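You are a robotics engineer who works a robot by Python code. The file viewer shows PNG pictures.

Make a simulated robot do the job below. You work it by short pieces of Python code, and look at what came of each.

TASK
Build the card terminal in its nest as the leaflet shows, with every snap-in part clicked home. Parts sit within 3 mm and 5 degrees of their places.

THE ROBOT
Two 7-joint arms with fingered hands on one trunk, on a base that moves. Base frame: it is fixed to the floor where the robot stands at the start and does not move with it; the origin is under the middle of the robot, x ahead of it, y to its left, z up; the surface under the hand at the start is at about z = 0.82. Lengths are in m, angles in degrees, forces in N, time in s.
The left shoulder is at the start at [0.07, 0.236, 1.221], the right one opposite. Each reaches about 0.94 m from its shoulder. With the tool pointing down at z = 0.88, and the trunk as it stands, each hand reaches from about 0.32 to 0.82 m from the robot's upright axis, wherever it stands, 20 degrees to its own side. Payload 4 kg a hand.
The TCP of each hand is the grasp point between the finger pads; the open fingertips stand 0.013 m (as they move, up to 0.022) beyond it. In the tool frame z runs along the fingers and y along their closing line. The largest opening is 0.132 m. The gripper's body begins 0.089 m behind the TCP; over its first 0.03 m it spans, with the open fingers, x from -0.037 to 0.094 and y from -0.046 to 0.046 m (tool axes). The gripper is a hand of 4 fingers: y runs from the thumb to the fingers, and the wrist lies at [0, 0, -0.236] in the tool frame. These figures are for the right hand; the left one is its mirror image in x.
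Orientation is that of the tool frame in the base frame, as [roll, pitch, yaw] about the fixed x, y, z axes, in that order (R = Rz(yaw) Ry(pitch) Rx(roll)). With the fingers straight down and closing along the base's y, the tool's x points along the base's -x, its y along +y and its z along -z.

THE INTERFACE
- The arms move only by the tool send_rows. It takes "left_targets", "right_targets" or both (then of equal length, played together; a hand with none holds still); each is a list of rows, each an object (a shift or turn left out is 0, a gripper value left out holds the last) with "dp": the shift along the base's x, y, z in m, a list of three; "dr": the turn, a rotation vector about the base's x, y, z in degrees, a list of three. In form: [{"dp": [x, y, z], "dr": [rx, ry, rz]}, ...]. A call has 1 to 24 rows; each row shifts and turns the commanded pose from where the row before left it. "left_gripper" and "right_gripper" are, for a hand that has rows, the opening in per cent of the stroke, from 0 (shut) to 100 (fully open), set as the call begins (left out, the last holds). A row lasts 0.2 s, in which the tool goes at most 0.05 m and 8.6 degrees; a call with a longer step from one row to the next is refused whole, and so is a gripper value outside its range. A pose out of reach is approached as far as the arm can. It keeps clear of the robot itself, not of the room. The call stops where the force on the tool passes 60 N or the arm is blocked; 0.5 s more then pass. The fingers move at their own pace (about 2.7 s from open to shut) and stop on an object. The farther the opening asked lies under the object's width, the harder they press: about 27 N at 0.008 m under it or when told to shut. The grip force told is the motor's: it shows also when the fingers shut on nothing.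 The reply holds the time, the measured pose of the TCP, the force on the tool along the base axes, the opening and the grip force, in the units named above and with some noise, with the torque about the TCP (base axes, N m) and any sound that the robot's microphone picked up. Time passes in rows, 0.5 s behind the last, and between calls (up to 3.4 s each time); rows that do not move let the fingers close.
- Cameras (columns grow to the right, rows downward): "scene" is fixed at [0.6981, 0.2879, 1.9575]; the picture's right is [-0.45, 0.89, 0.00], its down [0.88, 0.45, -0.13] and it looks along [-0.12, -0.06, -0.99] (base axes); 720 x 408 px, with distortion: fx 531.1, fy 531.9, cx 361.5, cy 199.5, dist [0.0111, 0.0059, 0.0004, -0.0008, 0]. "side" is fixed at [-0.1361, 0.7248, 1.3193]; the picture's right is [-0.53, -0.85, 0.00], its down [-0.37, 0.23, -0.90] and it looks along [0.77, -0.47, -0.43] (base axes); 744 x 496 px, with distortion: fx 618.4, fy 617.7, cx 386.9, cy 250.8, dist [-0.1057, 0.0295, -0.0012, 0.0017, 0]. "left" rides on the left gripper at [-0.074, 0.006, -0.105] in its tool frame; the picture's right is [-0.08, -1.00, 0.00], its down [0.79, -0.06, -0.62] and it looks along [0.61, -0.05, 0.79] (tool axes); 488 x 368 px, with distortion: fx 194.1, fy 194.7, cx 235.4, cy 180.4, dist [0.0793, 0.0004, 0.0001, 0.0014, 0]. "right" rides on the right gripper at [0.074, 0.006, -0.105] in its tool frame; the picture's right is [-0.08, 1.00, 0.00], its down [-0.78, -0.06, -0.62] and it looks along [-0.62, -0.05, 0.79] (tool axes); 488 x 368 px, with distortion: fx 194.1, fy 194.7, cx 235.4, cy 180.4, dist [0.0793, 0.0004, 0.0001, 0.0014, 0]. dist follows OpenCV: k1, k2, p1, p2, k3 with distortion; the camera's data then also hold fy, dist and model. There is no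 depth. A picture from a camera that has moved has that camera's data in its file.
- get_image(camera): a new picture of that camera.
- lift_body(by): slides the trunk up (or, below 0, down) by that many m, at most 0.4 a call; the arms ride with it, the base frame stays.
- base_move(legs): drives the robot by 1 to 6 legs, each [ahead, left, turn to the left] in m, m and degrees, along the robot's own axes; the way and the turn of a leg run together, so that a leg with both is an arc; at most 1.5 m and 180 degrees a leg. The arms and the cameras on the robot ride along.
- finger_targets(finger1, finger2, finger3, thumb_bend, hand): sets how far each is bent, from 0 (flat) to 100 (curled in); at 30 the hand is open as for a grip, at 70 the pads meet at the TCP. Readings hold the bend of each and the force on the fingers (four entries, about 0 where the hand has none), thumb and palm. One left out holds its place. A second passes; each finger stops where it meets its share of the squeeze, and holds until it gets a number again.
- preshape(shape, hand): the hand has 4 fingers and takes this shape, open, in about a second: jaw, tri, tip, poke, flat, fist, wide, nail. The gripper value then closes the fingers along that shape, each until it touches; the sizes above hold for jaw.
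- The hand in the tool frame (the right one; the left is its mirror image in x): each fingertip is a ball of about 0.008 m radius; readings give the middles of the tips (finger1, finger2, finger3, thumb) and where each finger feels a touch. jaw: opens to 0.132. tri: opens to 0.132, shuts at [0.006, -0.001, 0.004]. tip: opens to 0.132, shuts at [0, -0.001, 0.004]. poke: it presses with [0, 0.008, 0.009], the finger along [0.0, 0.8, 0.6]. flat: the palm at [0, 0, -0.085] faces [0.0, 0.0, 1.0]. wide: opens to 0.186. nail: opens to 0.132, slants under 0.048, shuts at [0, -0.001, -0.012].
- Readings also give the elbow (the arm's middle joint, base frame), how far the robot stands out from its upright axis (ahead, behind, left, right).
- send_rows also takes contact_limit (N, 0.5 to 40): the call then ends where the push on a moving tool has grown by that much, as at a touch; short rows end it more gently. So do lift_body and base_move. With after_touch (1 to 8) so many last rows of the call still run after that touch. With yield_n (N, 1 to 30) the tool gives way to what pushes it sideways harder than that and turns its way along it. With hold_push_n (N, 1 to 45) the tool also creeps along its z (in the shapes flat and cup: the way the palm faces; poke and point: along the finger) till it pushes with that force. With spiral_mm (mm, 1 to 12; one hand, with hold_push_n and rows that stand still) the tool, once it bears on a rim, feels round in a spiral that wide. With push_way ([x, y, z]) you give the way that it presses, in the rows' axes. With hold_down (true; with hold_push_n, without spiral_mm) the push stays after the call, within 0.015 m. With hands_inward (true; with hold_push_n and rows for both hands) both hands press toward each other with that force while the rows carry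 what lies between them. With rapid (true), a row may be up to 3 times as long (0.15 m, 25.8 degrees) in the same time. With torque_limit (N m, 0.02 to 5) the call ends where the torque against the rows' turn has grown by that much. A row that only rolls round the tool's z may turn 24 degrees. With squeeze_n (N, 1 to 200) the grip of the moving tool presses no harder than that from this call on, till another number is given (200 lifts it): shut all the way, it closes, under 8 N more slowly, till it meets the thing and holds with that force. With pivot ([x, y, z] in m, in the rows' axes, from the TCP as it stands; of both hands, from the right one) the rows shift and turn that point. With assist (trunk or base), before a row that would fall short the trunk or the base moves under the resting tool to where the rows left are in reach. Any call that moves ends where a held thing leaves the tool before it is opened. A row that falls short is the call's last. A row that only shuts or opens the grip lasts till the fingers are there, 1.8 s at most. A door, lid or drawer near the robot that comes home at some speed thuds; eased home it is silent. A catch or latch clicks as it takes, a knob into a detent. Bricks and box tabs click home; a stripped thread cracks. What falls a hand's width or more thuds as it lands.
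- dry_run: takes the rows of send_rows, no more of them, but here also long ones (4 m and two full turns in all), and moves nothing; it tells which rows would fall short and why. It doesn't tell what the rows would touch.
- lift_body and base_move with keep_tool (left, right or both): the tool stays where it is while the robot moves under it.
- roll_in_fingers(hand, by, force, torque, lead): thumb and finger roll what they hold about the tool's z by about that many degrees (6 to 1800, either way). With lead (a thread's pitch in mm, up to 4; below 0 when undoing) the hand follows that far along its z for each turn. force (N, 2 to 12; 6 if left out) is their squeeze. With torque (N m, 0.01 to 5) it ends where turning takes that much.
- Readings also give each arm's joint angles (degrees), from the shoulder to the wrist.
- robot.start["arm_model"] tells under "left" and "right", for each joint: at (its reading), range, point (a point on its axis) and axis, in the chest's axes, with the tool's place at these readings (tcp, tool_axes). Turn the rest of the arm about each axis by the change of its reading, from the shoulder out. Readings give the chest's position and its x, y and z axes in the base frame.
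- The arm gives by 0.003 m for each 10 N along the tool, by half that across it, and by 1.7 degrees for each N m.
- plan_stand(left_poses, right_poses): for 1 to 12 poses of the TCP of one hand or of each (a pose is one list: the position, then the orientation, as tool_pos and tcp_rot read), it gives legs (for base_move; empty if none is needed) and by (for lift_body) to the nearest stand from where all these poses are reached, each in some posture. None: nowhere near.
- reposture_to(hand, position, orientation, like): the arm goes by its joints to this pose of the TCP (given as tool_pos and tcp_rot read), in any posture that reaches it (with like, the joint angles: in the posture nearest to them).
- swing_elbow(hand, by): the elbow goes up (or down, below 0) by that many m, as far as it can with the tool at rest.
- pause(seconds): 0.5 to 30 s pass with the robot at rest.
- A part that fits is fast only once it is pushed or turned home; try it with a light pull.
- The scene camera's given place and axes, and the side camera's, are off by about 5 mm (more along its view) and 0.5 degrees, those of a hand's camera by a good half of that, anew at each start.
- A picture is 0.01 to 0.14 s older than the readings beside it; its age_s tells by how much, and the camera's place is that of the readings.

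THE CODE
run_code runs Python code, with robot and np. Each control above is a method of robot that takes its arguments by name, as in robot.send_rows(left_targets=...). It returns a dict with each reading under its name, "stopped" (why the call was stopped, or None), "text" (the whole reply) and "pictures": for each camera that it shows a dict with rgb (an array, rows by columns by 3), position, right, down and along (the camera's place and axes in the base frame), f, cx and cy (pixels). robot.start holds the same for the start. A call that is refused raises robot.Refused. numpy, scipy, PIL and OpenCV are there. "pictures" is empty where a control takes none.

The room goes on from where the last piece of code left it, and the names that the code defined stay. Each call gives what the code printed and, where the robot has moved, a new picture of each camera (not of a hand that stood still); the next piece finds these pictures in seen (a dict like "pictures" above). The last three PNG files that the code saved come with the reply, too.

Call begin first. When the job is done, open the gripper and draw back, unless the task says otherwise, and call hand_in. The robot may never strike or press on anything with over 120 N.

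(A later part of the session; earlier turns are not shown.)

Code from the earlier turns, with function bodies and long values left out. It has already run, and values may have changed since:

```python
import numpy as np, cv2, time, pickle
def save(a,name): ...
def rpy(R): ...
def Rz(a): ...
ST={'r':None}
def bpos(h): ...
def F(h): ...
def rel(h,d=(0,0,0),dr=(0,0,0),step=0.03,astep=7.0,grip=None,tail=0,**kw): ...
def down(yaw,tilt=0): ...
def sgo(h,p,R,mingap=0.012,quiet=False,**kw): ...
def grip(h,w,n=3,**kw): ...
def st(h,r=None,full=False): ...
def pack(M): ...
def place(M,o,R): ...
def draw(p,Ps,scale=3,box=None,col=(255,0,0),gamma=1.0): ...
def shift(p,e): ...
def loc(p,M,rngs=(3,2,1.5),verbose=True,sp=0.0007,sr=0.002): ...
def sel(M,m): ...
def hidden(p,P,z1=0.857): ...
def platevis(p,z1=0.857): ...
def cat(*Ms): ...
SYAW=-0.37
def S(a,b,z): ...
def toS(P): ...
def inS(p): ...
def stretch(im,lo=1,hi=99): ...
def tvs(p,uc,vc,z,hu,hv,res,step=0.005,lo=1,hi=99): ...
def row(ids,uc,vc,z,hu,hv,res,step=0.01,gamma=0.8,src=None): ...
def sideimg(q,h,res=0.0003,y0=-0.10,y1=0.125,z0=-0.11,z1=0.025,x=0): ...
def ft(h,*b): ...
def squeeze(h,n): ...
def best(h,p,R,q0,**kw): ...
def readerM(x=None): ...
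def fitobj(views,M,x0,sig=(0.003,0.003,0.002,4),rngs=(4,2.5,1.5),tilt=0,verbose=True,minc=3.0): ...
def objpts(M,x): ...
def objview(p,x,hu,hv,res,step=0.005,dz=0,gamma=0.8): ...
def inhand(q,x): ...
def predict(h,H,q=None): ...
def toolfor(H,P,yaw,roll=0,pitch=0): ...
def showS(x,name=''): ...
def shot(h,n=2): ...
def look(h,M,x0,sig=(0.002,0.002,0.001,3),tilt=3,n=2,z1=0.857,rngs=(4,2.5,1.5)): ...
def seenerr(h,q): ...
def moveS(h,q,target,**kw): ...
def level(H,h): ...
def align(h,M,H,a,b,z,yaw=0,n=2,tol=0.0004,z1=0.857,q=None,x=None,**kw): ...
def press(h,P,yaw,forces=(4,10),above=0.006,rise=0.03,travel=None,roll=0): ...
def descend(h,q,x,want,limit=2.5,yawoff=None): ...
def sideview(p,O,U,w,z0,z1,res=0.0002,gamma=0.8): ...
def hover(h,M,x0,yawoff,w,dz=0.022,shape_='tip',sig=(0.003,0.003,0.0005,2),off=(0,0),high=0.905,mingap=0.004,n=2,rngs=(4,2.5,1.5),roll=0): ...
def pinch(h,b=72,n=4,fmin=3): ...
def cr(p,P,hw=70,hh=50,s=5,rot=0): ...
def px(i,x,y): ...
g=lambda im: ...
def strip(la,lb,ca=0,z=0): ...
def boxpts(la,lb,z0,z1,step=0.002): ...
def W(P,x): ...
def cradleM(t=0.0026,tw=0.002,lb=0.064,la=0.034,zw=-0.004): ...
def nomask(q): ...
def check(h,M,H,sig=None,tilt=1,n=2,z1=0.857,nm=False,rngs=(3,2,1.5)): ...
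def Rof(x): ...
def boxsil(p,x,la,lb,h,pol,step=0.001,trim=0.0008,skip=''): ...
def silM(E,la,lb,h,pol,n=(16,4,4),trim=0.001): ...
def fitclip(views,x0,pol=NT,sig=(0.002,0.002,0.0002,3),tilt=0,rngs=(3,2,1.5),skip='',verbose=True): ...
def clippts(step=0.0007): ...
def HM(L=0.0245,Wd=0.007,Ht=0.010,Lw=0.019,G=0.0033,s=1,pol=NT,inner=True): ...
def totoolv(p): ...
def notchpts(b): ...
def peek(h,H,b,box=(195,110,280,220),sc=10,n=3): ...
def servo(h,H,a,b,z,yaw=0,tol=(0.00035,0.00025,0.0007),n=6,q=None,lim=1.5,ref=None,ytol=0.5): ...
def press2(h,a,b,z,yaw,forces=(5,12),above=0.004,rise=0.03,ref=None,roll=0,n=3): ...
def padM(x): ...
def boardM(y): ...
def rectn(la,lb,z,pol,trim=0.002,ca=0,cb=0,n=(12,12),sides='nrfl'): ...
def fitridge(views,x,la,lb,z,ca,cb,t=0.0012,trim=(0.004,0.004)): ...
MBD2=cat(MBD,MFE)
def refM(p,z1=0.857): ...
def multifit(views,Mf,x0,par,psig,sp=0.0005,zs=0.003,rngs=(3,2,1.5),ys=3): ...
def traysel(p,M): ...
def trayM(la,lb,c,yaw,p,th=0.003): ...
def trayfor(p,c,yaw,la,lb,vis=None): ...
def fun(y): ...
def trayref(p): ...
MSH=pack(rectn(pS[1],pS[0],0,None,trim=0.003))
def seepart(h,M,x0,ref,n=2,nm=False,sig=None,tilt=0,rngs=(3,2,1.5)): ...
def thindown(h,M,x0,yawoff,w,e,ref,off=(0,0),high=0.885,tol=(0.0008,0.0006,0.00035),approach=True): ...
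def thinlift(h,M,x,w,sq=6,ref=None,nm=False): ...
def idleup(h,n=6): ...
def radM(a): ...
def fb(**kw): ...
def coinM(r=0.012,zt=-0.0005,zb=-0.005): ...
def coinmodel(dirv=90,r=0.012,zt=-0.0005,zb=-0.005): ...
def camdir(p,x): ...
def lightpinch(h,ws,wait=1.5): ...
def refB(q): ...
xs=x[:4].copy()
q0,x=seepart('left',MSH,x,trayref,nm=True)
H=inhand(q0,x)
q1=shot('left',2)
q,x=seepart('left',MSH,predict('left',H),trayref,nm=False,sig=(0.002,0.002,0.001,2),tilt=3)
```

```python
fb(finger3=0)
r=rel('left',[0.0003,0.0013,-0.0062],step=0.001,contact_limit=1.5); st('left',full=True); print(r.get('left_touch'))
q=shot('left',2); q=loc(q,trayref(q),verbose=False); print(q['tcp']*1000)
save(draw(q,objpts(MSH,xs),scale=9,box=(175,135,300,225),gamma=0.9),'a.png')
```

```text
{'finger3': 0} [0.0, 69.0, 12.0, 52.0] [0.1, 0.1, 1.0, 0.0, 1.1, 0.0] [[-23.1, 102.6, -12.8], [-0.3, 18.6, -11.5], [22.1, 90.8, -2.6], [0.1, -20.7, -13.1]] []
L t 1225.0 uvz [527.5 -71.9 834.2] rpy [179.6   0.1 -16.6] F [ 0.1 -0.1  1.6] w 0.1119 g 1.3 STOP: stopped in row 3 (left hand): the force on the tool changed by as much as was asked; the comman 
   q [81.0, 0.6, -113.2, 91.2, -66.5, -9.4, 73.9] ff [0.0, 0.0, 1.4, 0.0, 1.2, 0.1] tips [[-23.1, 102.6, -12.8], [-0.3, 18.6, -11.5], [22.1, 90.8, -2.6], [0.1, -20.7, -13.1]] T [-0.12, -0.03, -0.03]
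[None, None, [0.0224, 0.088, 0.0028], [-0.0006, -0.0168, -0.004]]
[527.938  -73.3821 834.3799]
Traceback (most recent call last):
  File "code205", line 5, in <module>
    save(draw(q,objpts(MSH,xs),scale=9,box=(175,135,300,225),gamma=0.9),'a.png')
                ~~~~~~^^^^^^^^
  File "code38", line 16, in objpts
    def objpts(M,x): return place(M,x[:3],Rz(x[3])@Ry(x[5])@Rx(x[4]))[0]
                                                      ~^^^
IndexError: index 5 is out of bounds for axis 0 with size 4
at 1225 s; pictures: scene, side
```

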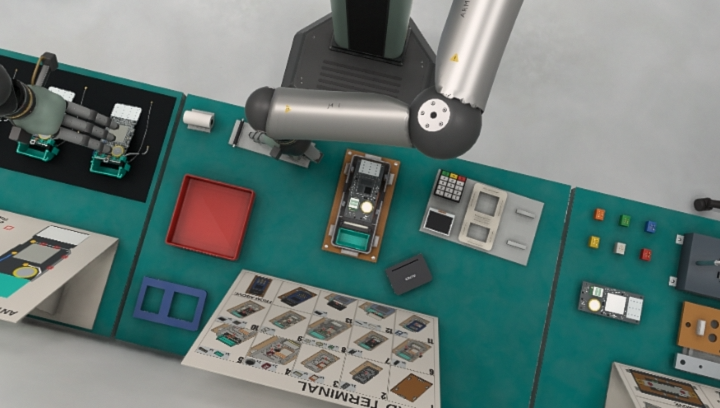

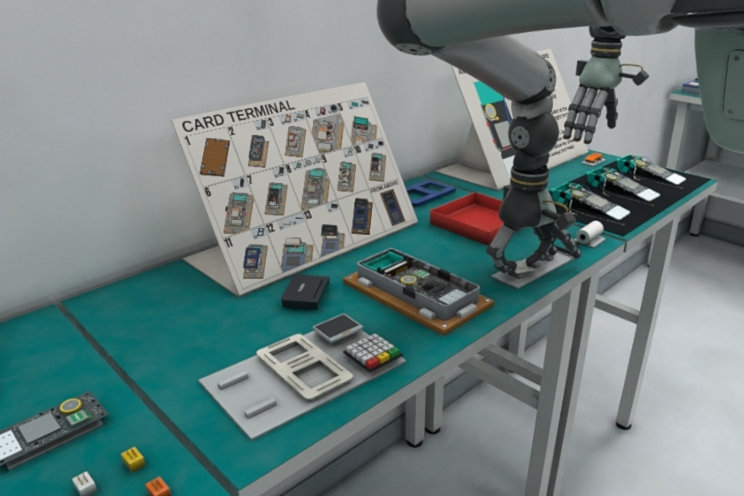

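```python
rel('left',[0,0,0.002],step=0.001)
c=np.array([0.5325,-0.0735,0.838]); o=c-bpos('left')
rel('left',o-Rz(-13)@o,(0,0,-13),astep=1.5,step=0.002); st('left',full=True)
r=rel('left',[0.0,0.0008,-0.0075],step=0.001,contact_limit=1.5); st('left',full=True); print(r.get('left_touch'))
q=shot('left',2); q=loc(q,trayref(q),verbose=False); print(q['tcp']*1000)
xs=np.r_[0.5325,-0.0727,0.8325,60.2,0,0]
save(draw(q,objpts(MSH,xs),scale=9,box=(175,135,300,225),gamma=0.9),'a.png')
```

```text
L t 1227.9 uvz [528.4 -70.8 835.6] rpy [179.9   0.2 -29.5] F [-0.   0.3 -0.2] w 0.1119 g 0.7  
   q [82.6, 0.1, -114.8, 91.6, -65.3, -8.1, 61.9] ff [0.0, 0.1, 0.0, 0.0, 1.1, 0.1] tips [[-23.1, 102.6, -12.8], [-0.3, 18.6, -11.5], [22.9, 83.0, 2.0], [0.1, -20.7, -13.1]] T [0.01, 0.0, -0.02]
L t 1230.0 uvz [529.3 -68.2 829.9] rpy [179.9   0.2 -29.7] F [-0.9  0.1  0.8] w 0.112 g 0.9  
   q [81.9, 0.2, -115.3, 91.0, -64.7, -8.5, 61.3] ff [0.0, 0.9, 0.1, 0.1, 1.0, 0.0] tips [[-23.1, 102.6, -12.8], [-0.3, 18.6, -11.5], [22.9, 97.2, -7.3], [0.1, -20.7, -13.1]] T [-0.01, 0.0, 0.0]
[None, [-0.0003, 0.0139, -0.0031], None, [0.0002, -0.0181, -0.0035]]
[528.4103 -68.5216 829.6598]
at 1230 s; pictures: scene, left, side, a.png
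```

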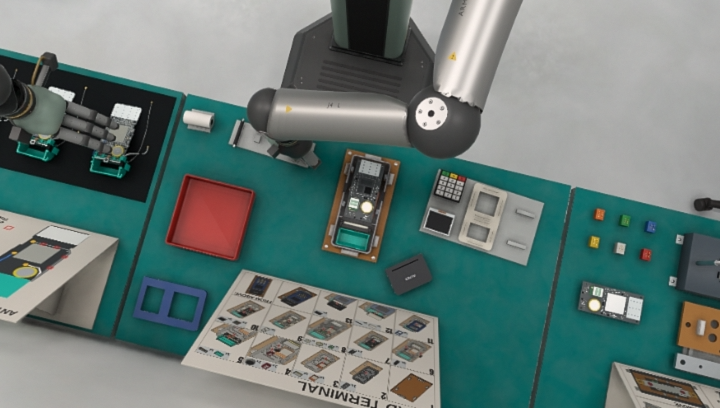

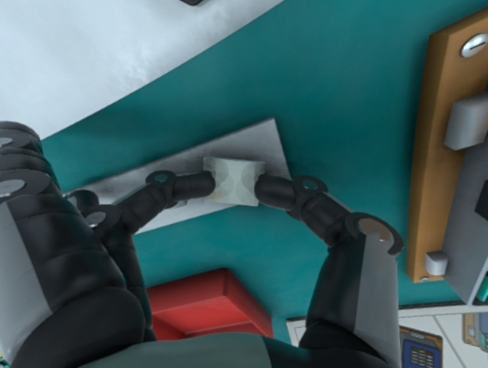

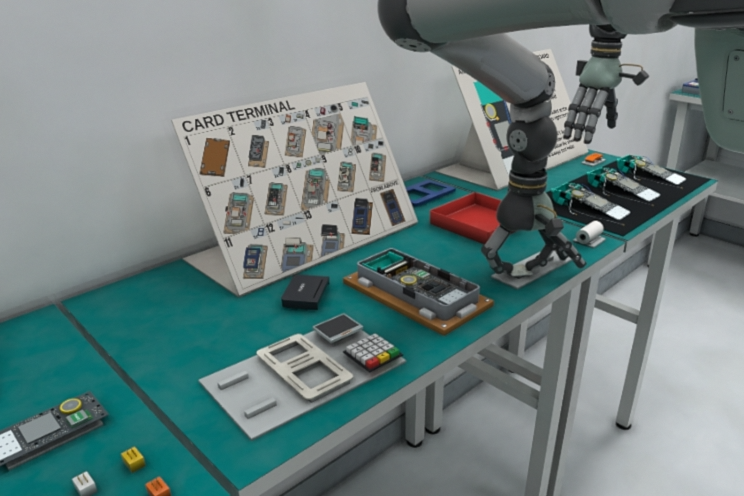

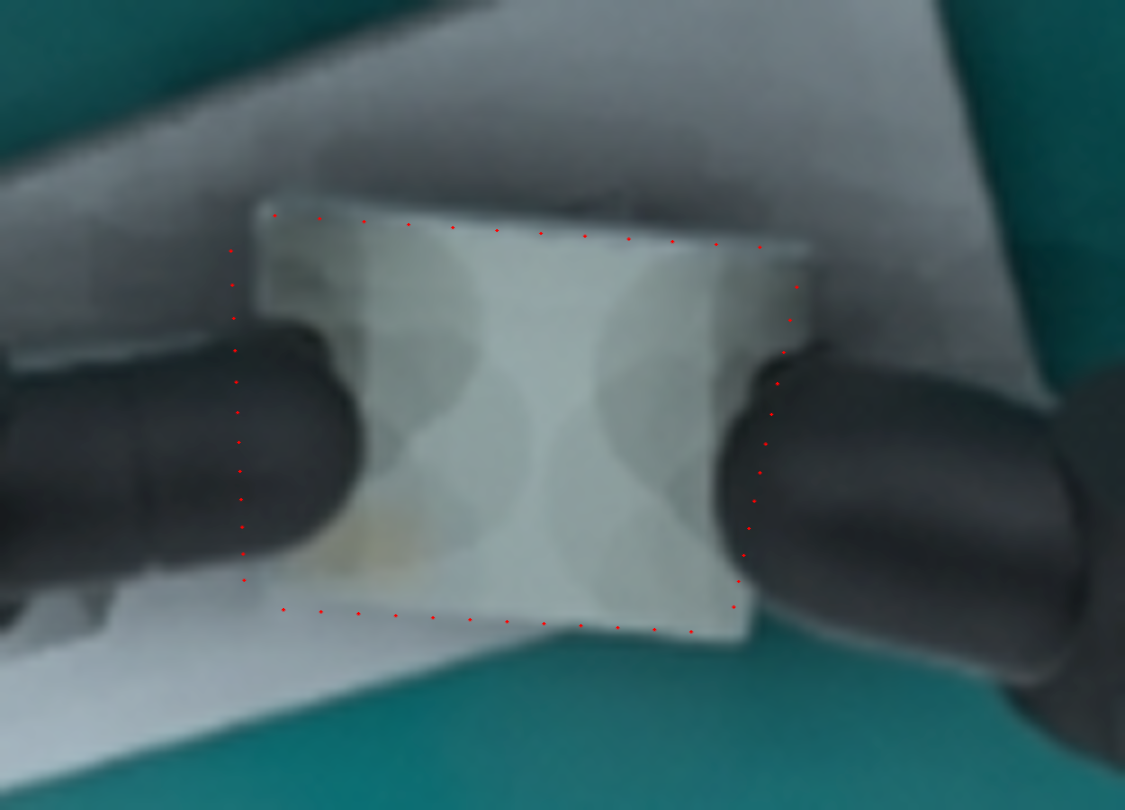

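```python
grip('left',0.040,n=5); st('left',full=True); squeeze('left',200)
q,x=seepart('left',MSH,np.r_[0.5325,-0.0715,0.8325,59],trayref,sig=(0.003,0.003,0.0002,3),tilt=2,rngs=(5,3,1.5)); print(x[3:])
save(draw(q,objpts(MSH,x),scale=9,box=(175,135,300,225),gamma=0.9),'a.png')
```

```text
L t 1232.2 uvz [529.3 -68.2 829.6] rpy [179.9   0.2 -29.7] F [-0.4  0.6 -0.1] w 0.0398 g 0.1  
   q [81.8, 0.1, -115.3, 91.0, -64.7, -8.5, 61.3] ff [0.0, 0.0, 0.0, 0.0, 0.0, 0.0] tips [[-23.1, 102.6, -11.9], [-0.4, 28.2, -12.0], [22.9, 103.1, -12.0], [0.5, -30.6, -13.3]] T [-0.01, 0.01, 0.04]
   part [531.69 -70.93 832.49] yaw 61.27 in tool [ 4.03  0.5  -3.08] read-seen [0.9 0.3 0.2]
[61.2671  0.2758  0.2784]
at 1233 s; pictures: scene, left, side, a.png
```

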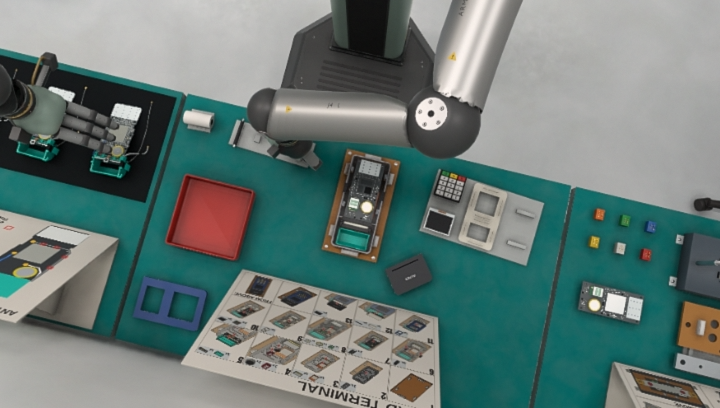

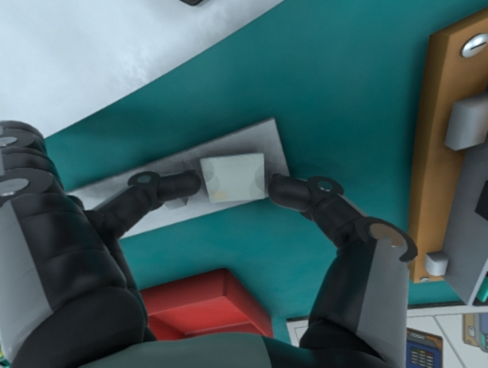

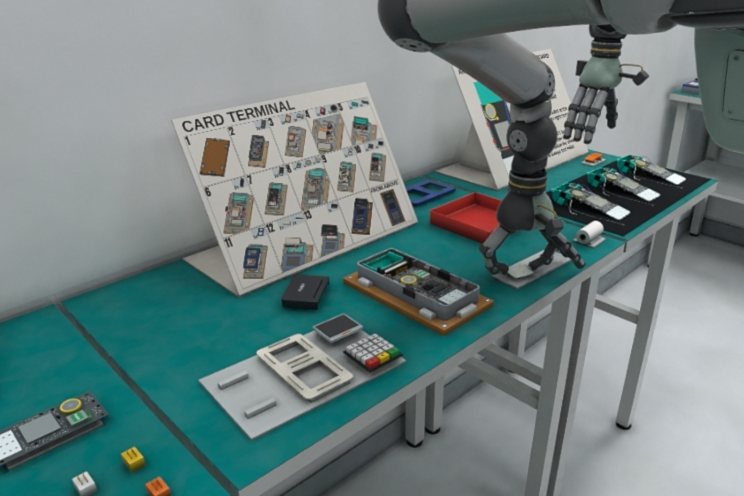

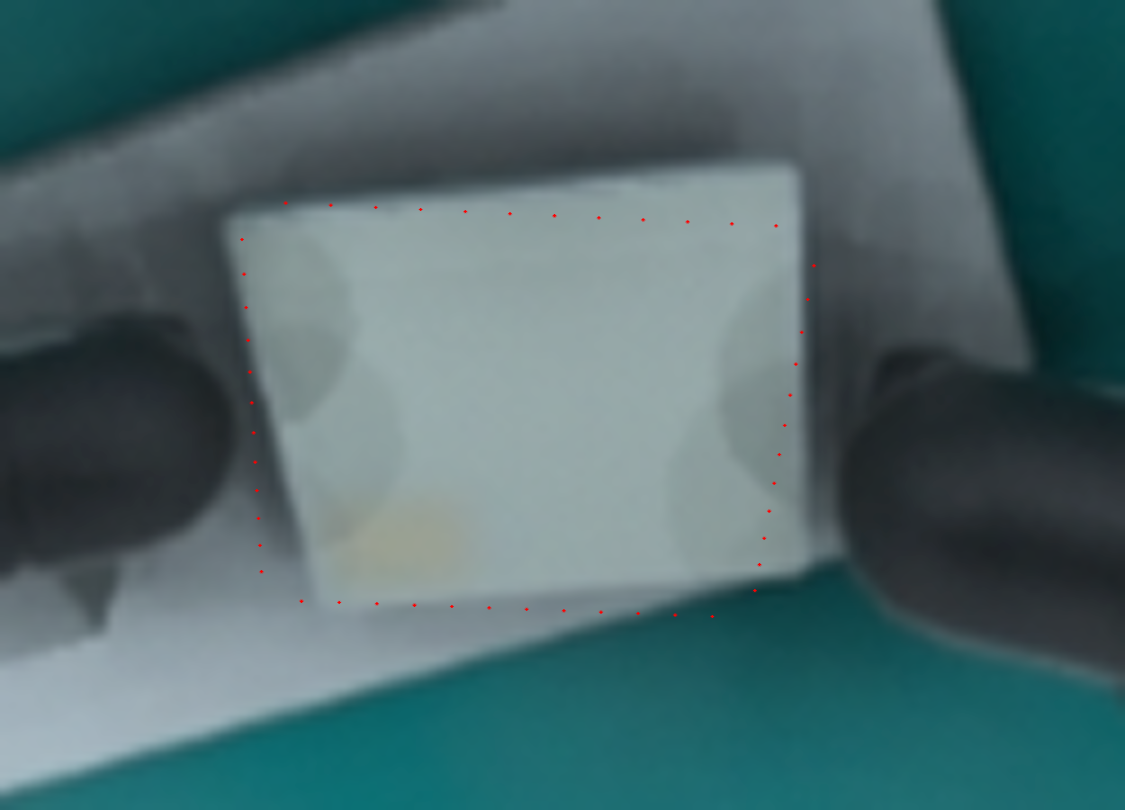

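```python
x=fitobj([q],MSH,np.r_[0.531,-0.071,0.8325,70],sig=(0.003,0.003,0.0002,4),rngs=(5,3,1.5))
xs=x[:4].copy(); xs[2]=0.8325
rel('left',[0,0,0.006],step=0.002)
R=down(xs[3]-90); sgo('left',np.r_[xs[:2],0.8355]-R@np.array([0.0028,0,0]),R,step=0.004,astep=4)
q,x=thindown('left',MSH,xs,-90,0.038,0.0019,trayref,off=(0.0028,0),approach=False,tol=(0.0008,0.0006,0.0003))
st('left',full=True)
save(draw(q,objpts(MSH,x),scale=8,box=(160,125,320,225),gamma=0.8),'a.png')
```

```text
fit n 47 inl 1.00 med 0.11
  obj mm [530.46 -68.98 832.47] yaw,roll,pitch [70.73 -0.   -0.  ] sd [0.17 0.12 0.18] [0.48 0.   0.  ]
L t 1234.3 uvz [528.4 -68.4 835.9] rpy [-179.9    0.   -19.2] F [ 0.7 -0.5 -1.2] w 0.0398 g 0.1  
   part [530.2  -70.69 832.49] yaw 70.99 in tool [2.01 1.35 3.75] read-seen [-0.3  0.4 -0.3]
   part [529.56 -70.95 832.5 ] yaw 71.13 in tool [ 2.35  2.03 -6.13] read-seen [-0.2  0.1 -0.1]
   part [530.3  -70.79 832.5 ] yaw 70.91 in tool [ 3.15 -1.95 -4.43] read-seen [-0.1  1.5  0.7]
   part [530.38 -69.44 832.5 ] yaw 70.90 in tool [ 2.92 -0.75 -5.24] read-seen [-1.  -0.2 -0.1]
L t 1237.1 uvz [526.4 -69.3 827.2] rpy [-179.8    0.   -19.3] F [ 0.5  0.6 -0.1] w 0.0398 g 0.1  
   q [80.1, 0.5, -113.6, 90.5, -66.5, -10.4, 70.8] ff [0.0, 0.0, 0.0, 0.0, 0.1, 0.0] tips [[-23.1, 102.6, -11.9], [-0.4, 28.2, -12.0], [22.9, 103.1, -12.0], [0.5, -30.6, -13.3]] T [-0.02, 0.0, 0.01]
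at 1237 s; pictures: scene, left, side, a.png
```

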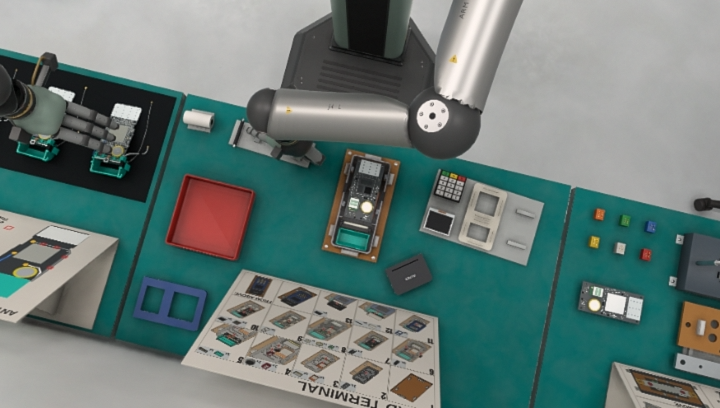

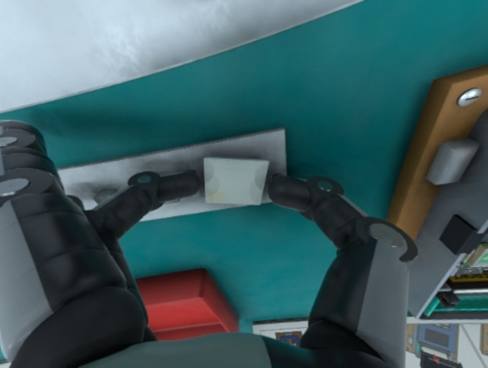

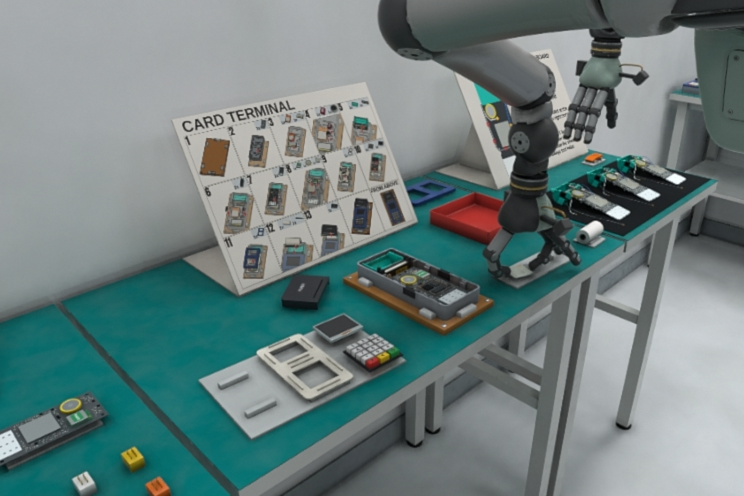

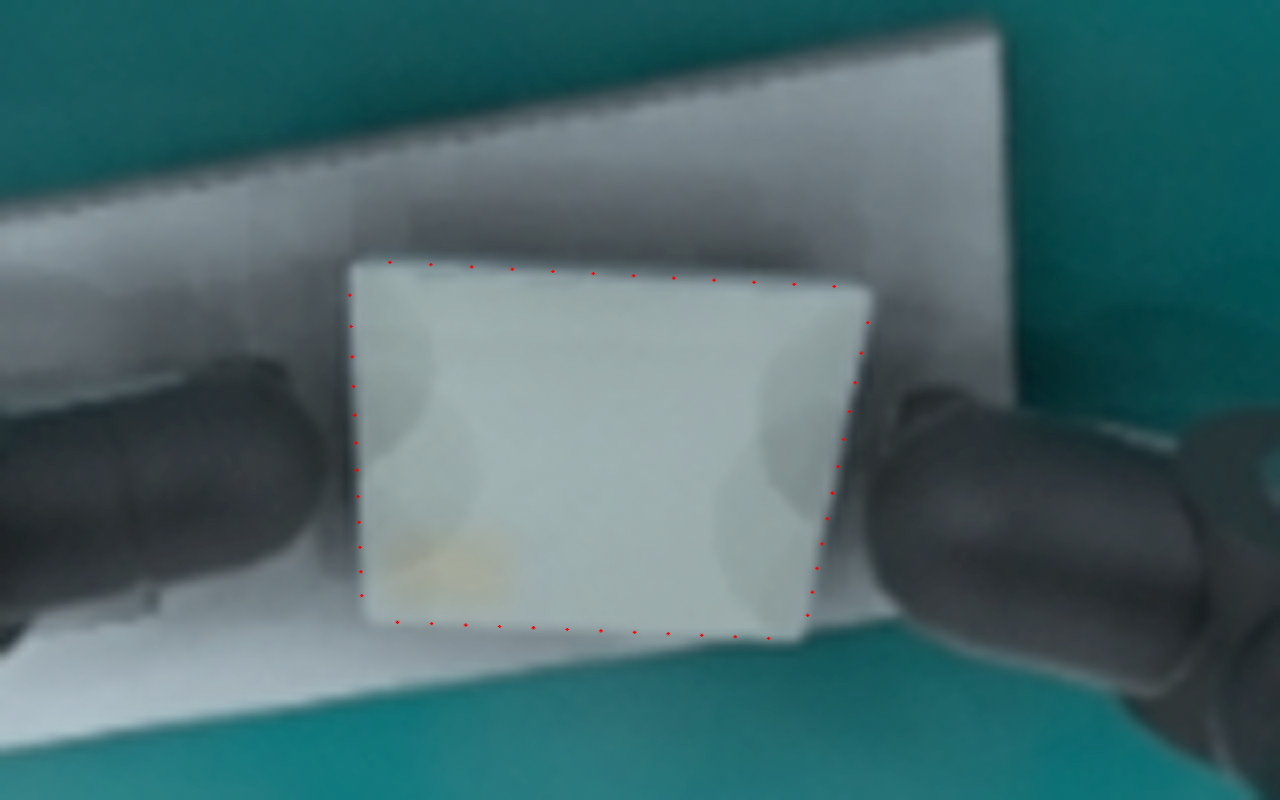

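```python
grip('left',0.029,n=5,squeeze_n=2); st('left',full=True); print(ST['r'].get('left_touch'),ST['r']['left_bend'])
q0,x=seepart('left',MSH,x,trayref,sig=(0.002,0.002,0.0002,2))
save(draw(q0,objpts(MSH,x),scale=9,box=(175,135,300,225),gamma=0.9),'a.png')
```

```text
L t 1239.0 uvz [526.2 -69.5 827.6] rpy [-179.8    0.   -19.3] F [ 0.1 -0.2  2.3] w 0.0307 g 2.2  
   q [80.1, 0.5, -113.6, 90.5, -66.6, -10.4, 70.8] ff [0.0, 1.1, 0.4, 0.0, 0.5, 0.0] tips [[-22.7, 98.2, -8.1], [0.0, 21.5, -11.4], [23.0, 97.8, -7.7], [0.8, -25.7, -12.2]] T [0.0, 0.01, 0.04]
[None, [0.0002, 0.0168, -0.0058], None, [-0.0004, -0.0204, -0.0054]] [5.0, 67.0, 7.0, 50.0]
   part [530.63 -68.64 832.53] yaw 70.81 in tool [ 2.96 -1.79 -4.84] read-seen [-1.  -0.2 -0.1]
at 1239 s; pictures: scene, left, side, a.png
```

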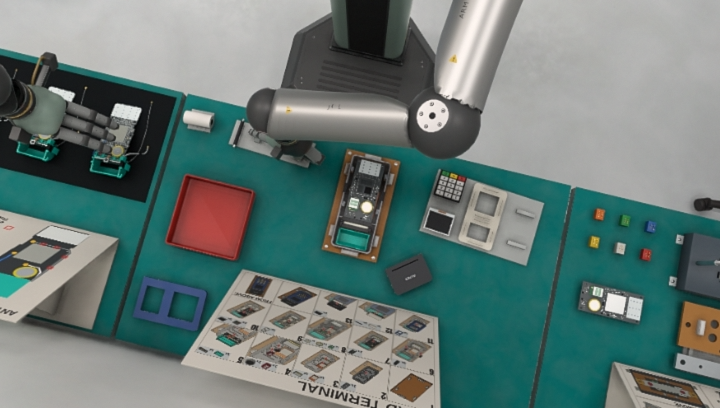

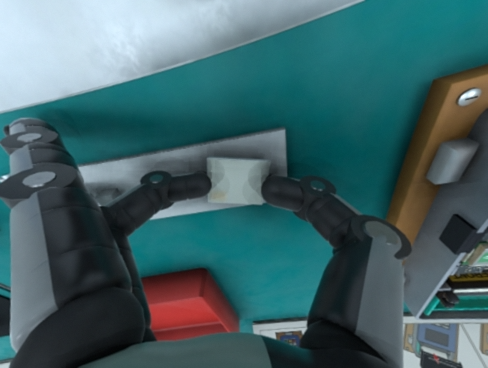

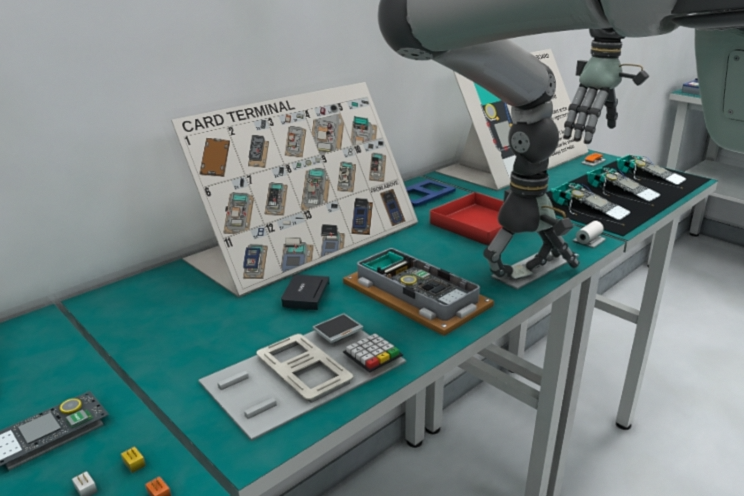

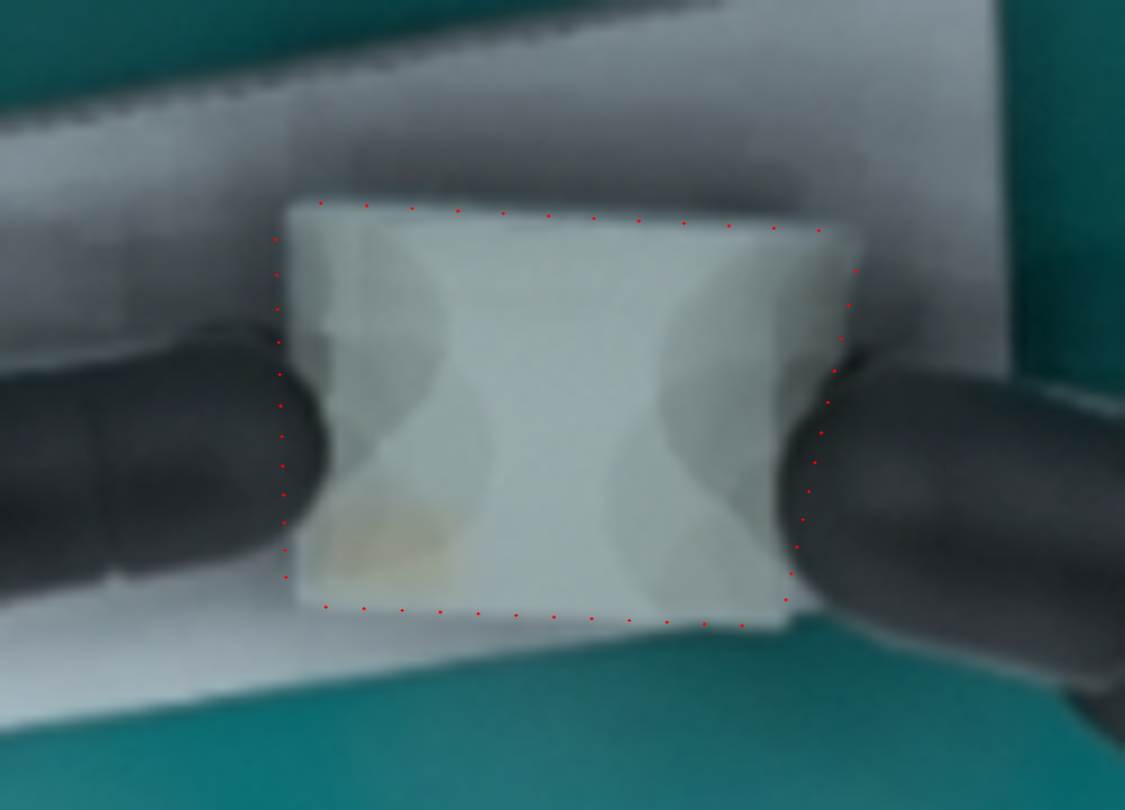

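```python
H=inhand(q0,x)
for i in range(3):
    r=rel('left',[0,0,0.0007],tail=1); st('left',full=True); print(r.get('left_touch'))
q,x=seepart('left',MSH,predict('left',H),trayref,sig=(0.002,0.002,0.001,2),tilt=2); print(x[3:])
save(draw(q,objpts(MSH,x),scale=9,box=(175,135,300,225),gamma=0.9),'a.png')
```

```text
L t 1239.9 uvz [525.9 -69.9 827.1] rpy [180.   -0.1 -19.3] F [ 0.3 -0.5 -0.3] w 0.0274 g 0.0  
   q [80.2, 0.6, -113.4, 90.7, -66.6, -10.4, 70.9] ff [0.0, 1.0, 1.0, 0.1, 0.4, 0.1] tips [[-22.7, 98.2, -8.1], [-0.4, 19.7, -11.5], [22.7, 96.8, -6.8], [0.9, -24.6, -13.9]] T [-0.08, -0.02, -0.01]
[None, [-0.0001, 0.0163, -0.0048], [0.0215, 0.0907, -0.0044], [0.0, -0.0223, -0.0042]]
L t 1240.5 uvz [526.  -69.5 826.8] rpy [-179.8    0.   -19.3] F [-0.1 -0.3  0.4] w 0.027 g 0.7  
   q [80.2, 0.5, -113.5, 90.6, -66.6, -10.4, 71.0] ff [0.1, 0.9, 0.0, 0.0, 0.3, 0.1] tips [[-23.3, 99.9, -8.3], [-0.4, 19.7, -11.5], [22.7, 99.1, -9.4], [0.9, -24.6, -13.9]] T [0.03, 0.01, 0.02]
[None, [0.0003, 0.0162, -0.005], None, None]
L t 1241.0 uvz [528.5 -69.8 829.2] rpy [-179.9    0.   -19.3] F [-0.2 -0.1  0.7] w 0.027 g 0.8  
   q [80.3, 0.5, -113.4, 90.6, -66.7, -10.3, 70.9] ff [0.0, 0.9, 0.0, 0.0, 0.4, 0.0] tips [[-23.0, 101.1, -11.2], [-0.4, 19.7, -11.5], [22.7, 97.6, -7.7], [0.9, -24.6, -13.9]] T [-0.03, -0.02, -0.02]
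[None, [-0.0004, 0.0161, -0.0051], None, [0.0002, -0.0216, -0.0049]]
   part [531.08 -68.1  833.95] yaw 70.53 in tool [ 2.86 -2.22 -4.62] read-seen [ 0.9 -0.5 -0.1]
[70.5309 -0.3018 -0.098 ]
at 1241 s; pictures: scene, left, side, a.png
```

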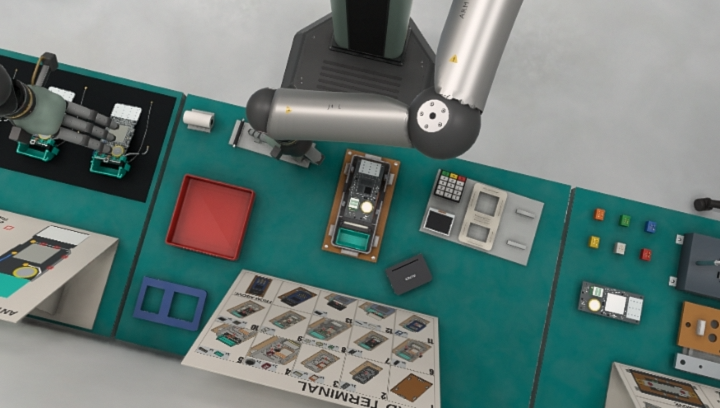

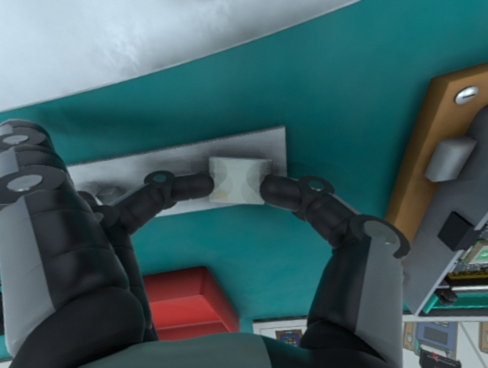

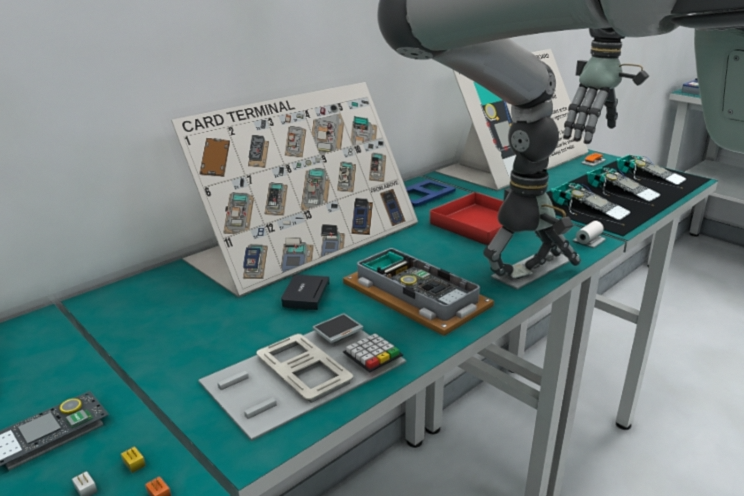

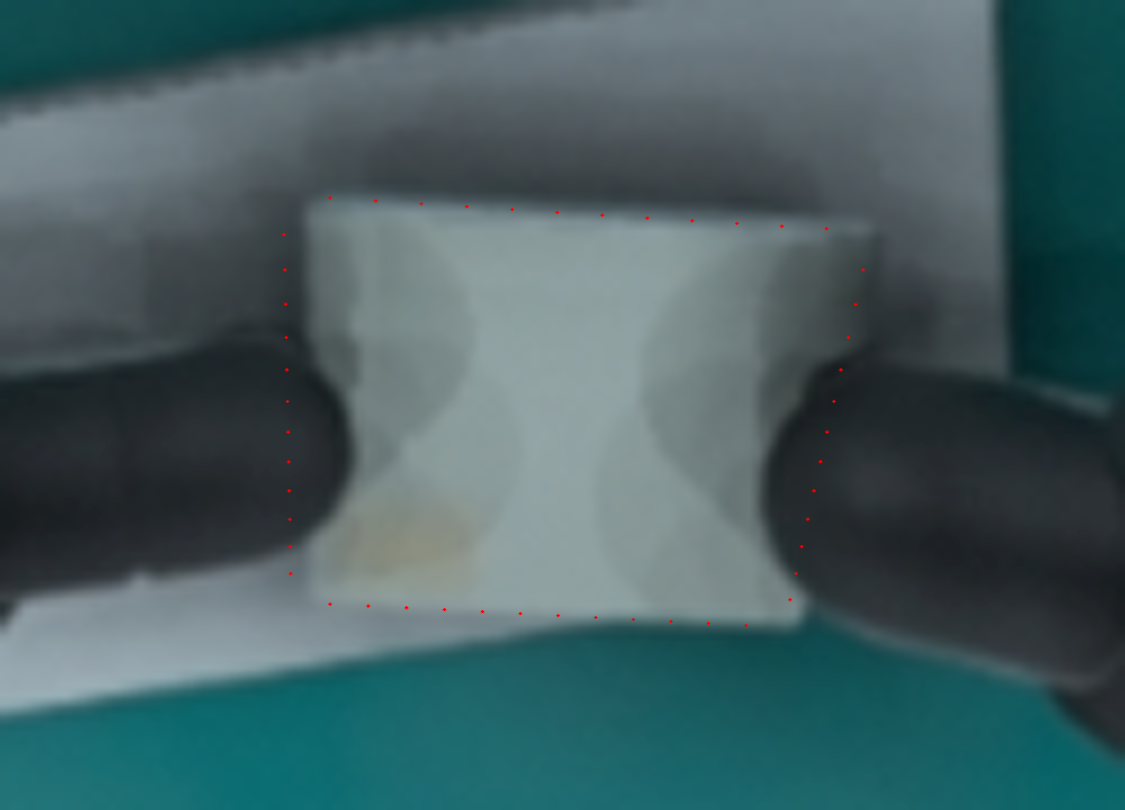

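```python
rel('left',[0,0,0.005],step=0.001); st('left',full=True); print(ST['r'].get('left_touch'))
H=inhand(q,x)
Mf=pack(rectn(0.0385,0.0364,0,None,n=30)) if False else None
P=[];T=[];N=[]
for t in np.linspace(-0.0175,0.0175,24):
    for s in (-1,1): P.append([t,s*0.0182,0]);T.append([1,0,0]);N.append([0,-s,0])
for t in np.linspace(-0.0172,0.0172,40):
    for s in (-1,1): P.append([s*0.01925,t,0]);T.append([0,1,0]);N.append([-s,0,0])
P,T,N=map(lambda a:np.array(a,float),(P,T,N)); pt=H[0]+P@H[1].T
keep=(np.abs(P[:,1])>0.018)|(pt[:,0]<-0.0085)
print(MSH[3][:2],keep.sum())
MSH2=(P[keep],T[keep],N[keep],np.repeat(MSH[3][:1],keep.sum(),0))
q,x=seepart('left',MSH2,predict('left',H),trayref,nm=True,sig=(0.002,0.002,0.0003,2),tilt=1); print(x[3:])
H=inhand(q,x)
save(draw(q,objpts(MSH2,x),scale=9,box=(175,135,300,225),gamma=0.9),'a.png')
```

```text
L t 1242.4 uvz [527.  -69.8 834.5] rpy [-179.9    0.   -19.3] F [ 0.5  0.5 -0.6] w 0.027 g 0.5  
   q [80.7, 0.7, -113.0, 91.4, -67.3, -10.1, 71.4] ff [0.1, 0.9, 0.0, 0.1, 0.4, 0.1] tips [[-23.0, 101.1, -11.2], [-0.4, 19.7, -11.5], [22.7, 97.6, -7.7], [0.9, -24.6, -13.9]] T [-0.01, 0.01, 0.0]
[None, [0.0004, 0.0151, -0.0047], None, [0.0003, -0.0212, -0.005]]
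[[0. 0. 0.]
 [0. 0. 0.]] 62
   part [530.6  -67.76 839.16] yaw 71.79 in tool [ 2.38 -4.06 -5.02] read-seen [-0.   1.   0.4]
[71.7871 -0.8628  0.1325]
at 1242 s; pictures: scene, left, side, a.png
```

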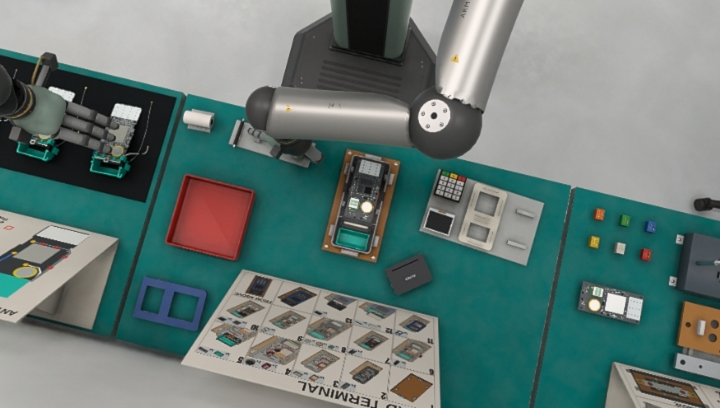

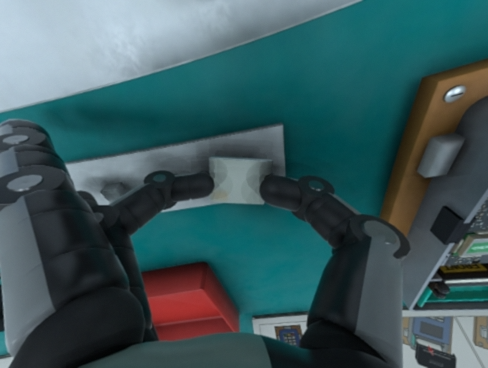

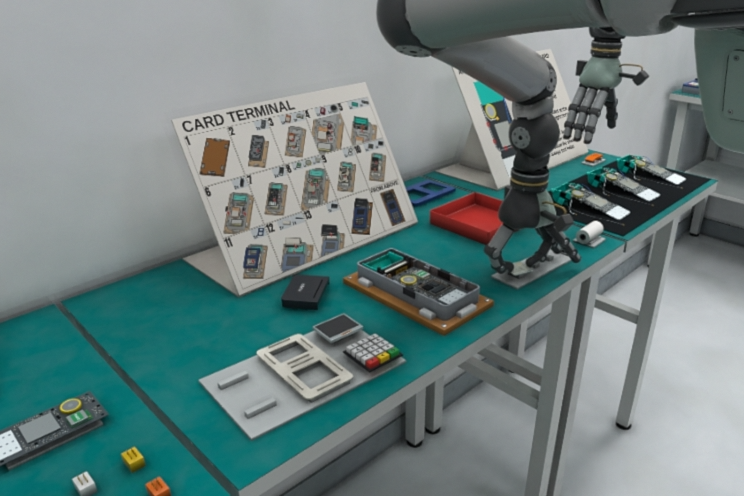

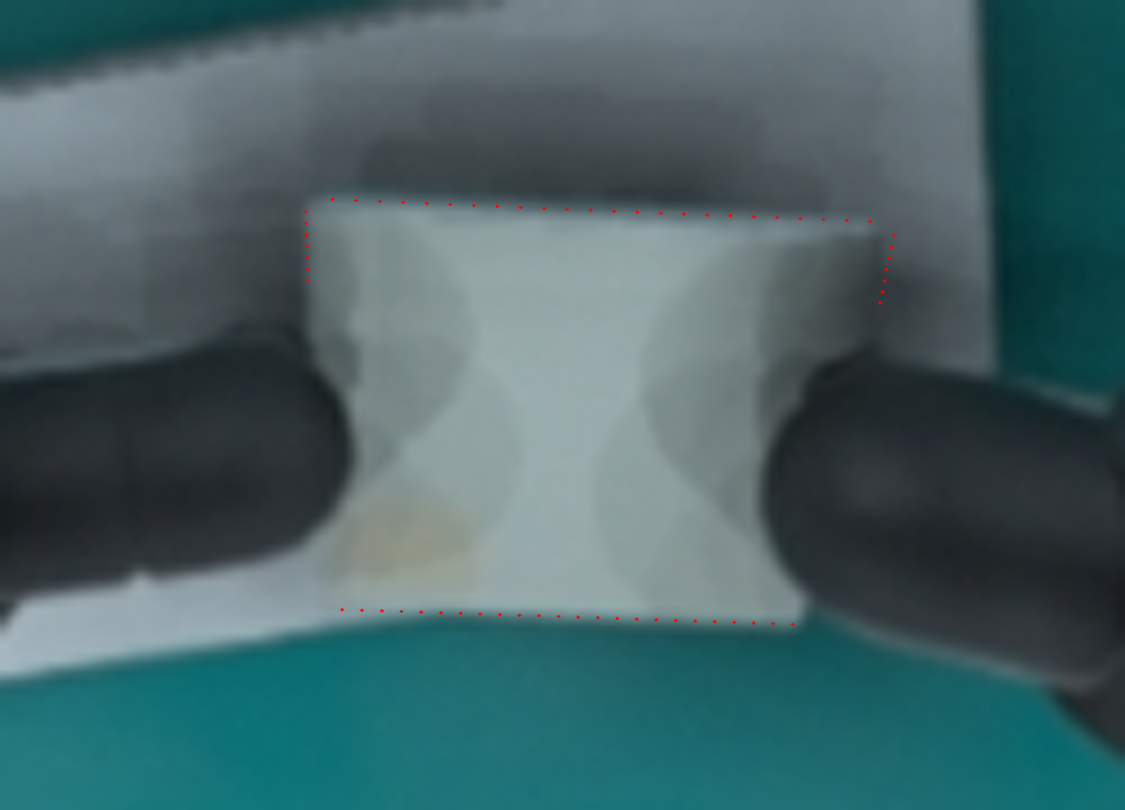

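```python
H=(np.array([H[0][0],-0.0036,-0.0049]),H[1])
rel('left',[0,0,0.012],step=0.002); rel('left',[0,0,0.028],step=0.004); st('left',full=True)
p,R=toolfor(H,S(-0.0375,0.0,0.880),SYAW,0,0); print(rpy(R))
R=down(rpy(R)[2])
sgo('left',p,R,step=0.008,astep=3,quiet=True); st('left',full=True)
sgo('left',p-[0,0,0.019],R,step=0.004,astep=3,quiet=True); st('left',full=True)
MBDref=sel(MBD2,(MBD2[0][:,0]<-0.03))
def refB(q): return cat(refM(q),place(MBDref,S(-0.0298,0.0001,0.8473),Rz(SYAW)))
q=shot('left',2); q=loc(q,refB(q)); x=predict('left',H,q); showS(x,'pred')
x2=fitobj([nomask(q)],MSH2,x,sig=(0.002,0.002,0.0003,2),tilt=1,verbose=False,rngs=(3,2,1.5)); showS(x2,'seen'); print(inhand(q,x2)[0]*1000)
fen=W(MBD2[0][np.abs(MBD2[0][:,2]-0.0024)<1e-4],np.r_[S(-0.0298,0.0001,0.8473),SYAW,0,0])
save(draw(q,np.vstack([objpts(MSH2,x2),fen]),scale=8,box=(160,115,320,235),gamma=0.7),'a.png')
```

```text
L t 1245.7 uvz [527.6 -69.5 874.5] rpy [-179.9   -0.1  -19.3] F [ 0.2  0.1 -0.3] w 0.027 g 0.5  
   q [85.2, 1.8, -110.1, 96.3, -70.5, -7.3, 74.9] ff [0.0, 0.9, 0.1, 0.1, 0.3, 0.1] tips [[-23.0, 101.1, -11.2], [-0.4, 19.7, -11.5], [22.7, 97.6, -7.7], [0.9, -24.6, -13.9]] T [0.01, 0.02, 0.01]
[-179.6636    0.8545  -91.4875]
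L t 1251.9 uvz [571.9  97.1 874.6] rpy [179.6   0.2 -91.4] F [ 0.  -0.3 -0.2] w 0.027 g 0.7  
   q [96.3, 22.9, -125.5, 106.9, -56.8, -3.4, -10.2] ff [0.0, 0.7, 0.0, 0.0, 0.3, 0.0] tips [[-23.0, 101.1, -11.2], [-0.4, 19.7, -11.5], [22.7, 97.6, -7.7], [0.9, -24.6, -13.9]] T [0.02, 0.03, 0.0]
L t 1253.5 uvz [573.5  98.2 855.7] rpy [-179.8   -0.1  -91.5] F [-0.4  0.4 -0.1] w 0.027 g 1.0  
   q [94.1, 22.7, -126.4, 105.1, -55.1, -5.3, -11.7] ff [0.0, 0.7, 0.1, 0.1, 0.2, 0.0] tips [[-23.0, 101.1, -11.2], [-0.4, 19.7, -11.5], [22.7, 97.6, -7.7], [0.9, -24.6, -13.9]] T [0.03, -0.02, 0.0]
  fit n 264 inl 0.94 med 0.16
  loc mm [-0.27  0.   -0.4 ] deg [-0.07  0.1  -0.02] sd [0.11 0.08 0.13]
pred in shell frame mm [-37.59   1.22 859.99] yaw -0.03 roll -1.0 pitch 0.2
seen in shell frame mm [-37.15   1.01 859.9 ] yaw 0.21 roll -1.5 pitch 0.2
[ 2.5828 -4.0398 -4.8104]
at 1254 s; pictures: scene, left, side, a.png
```

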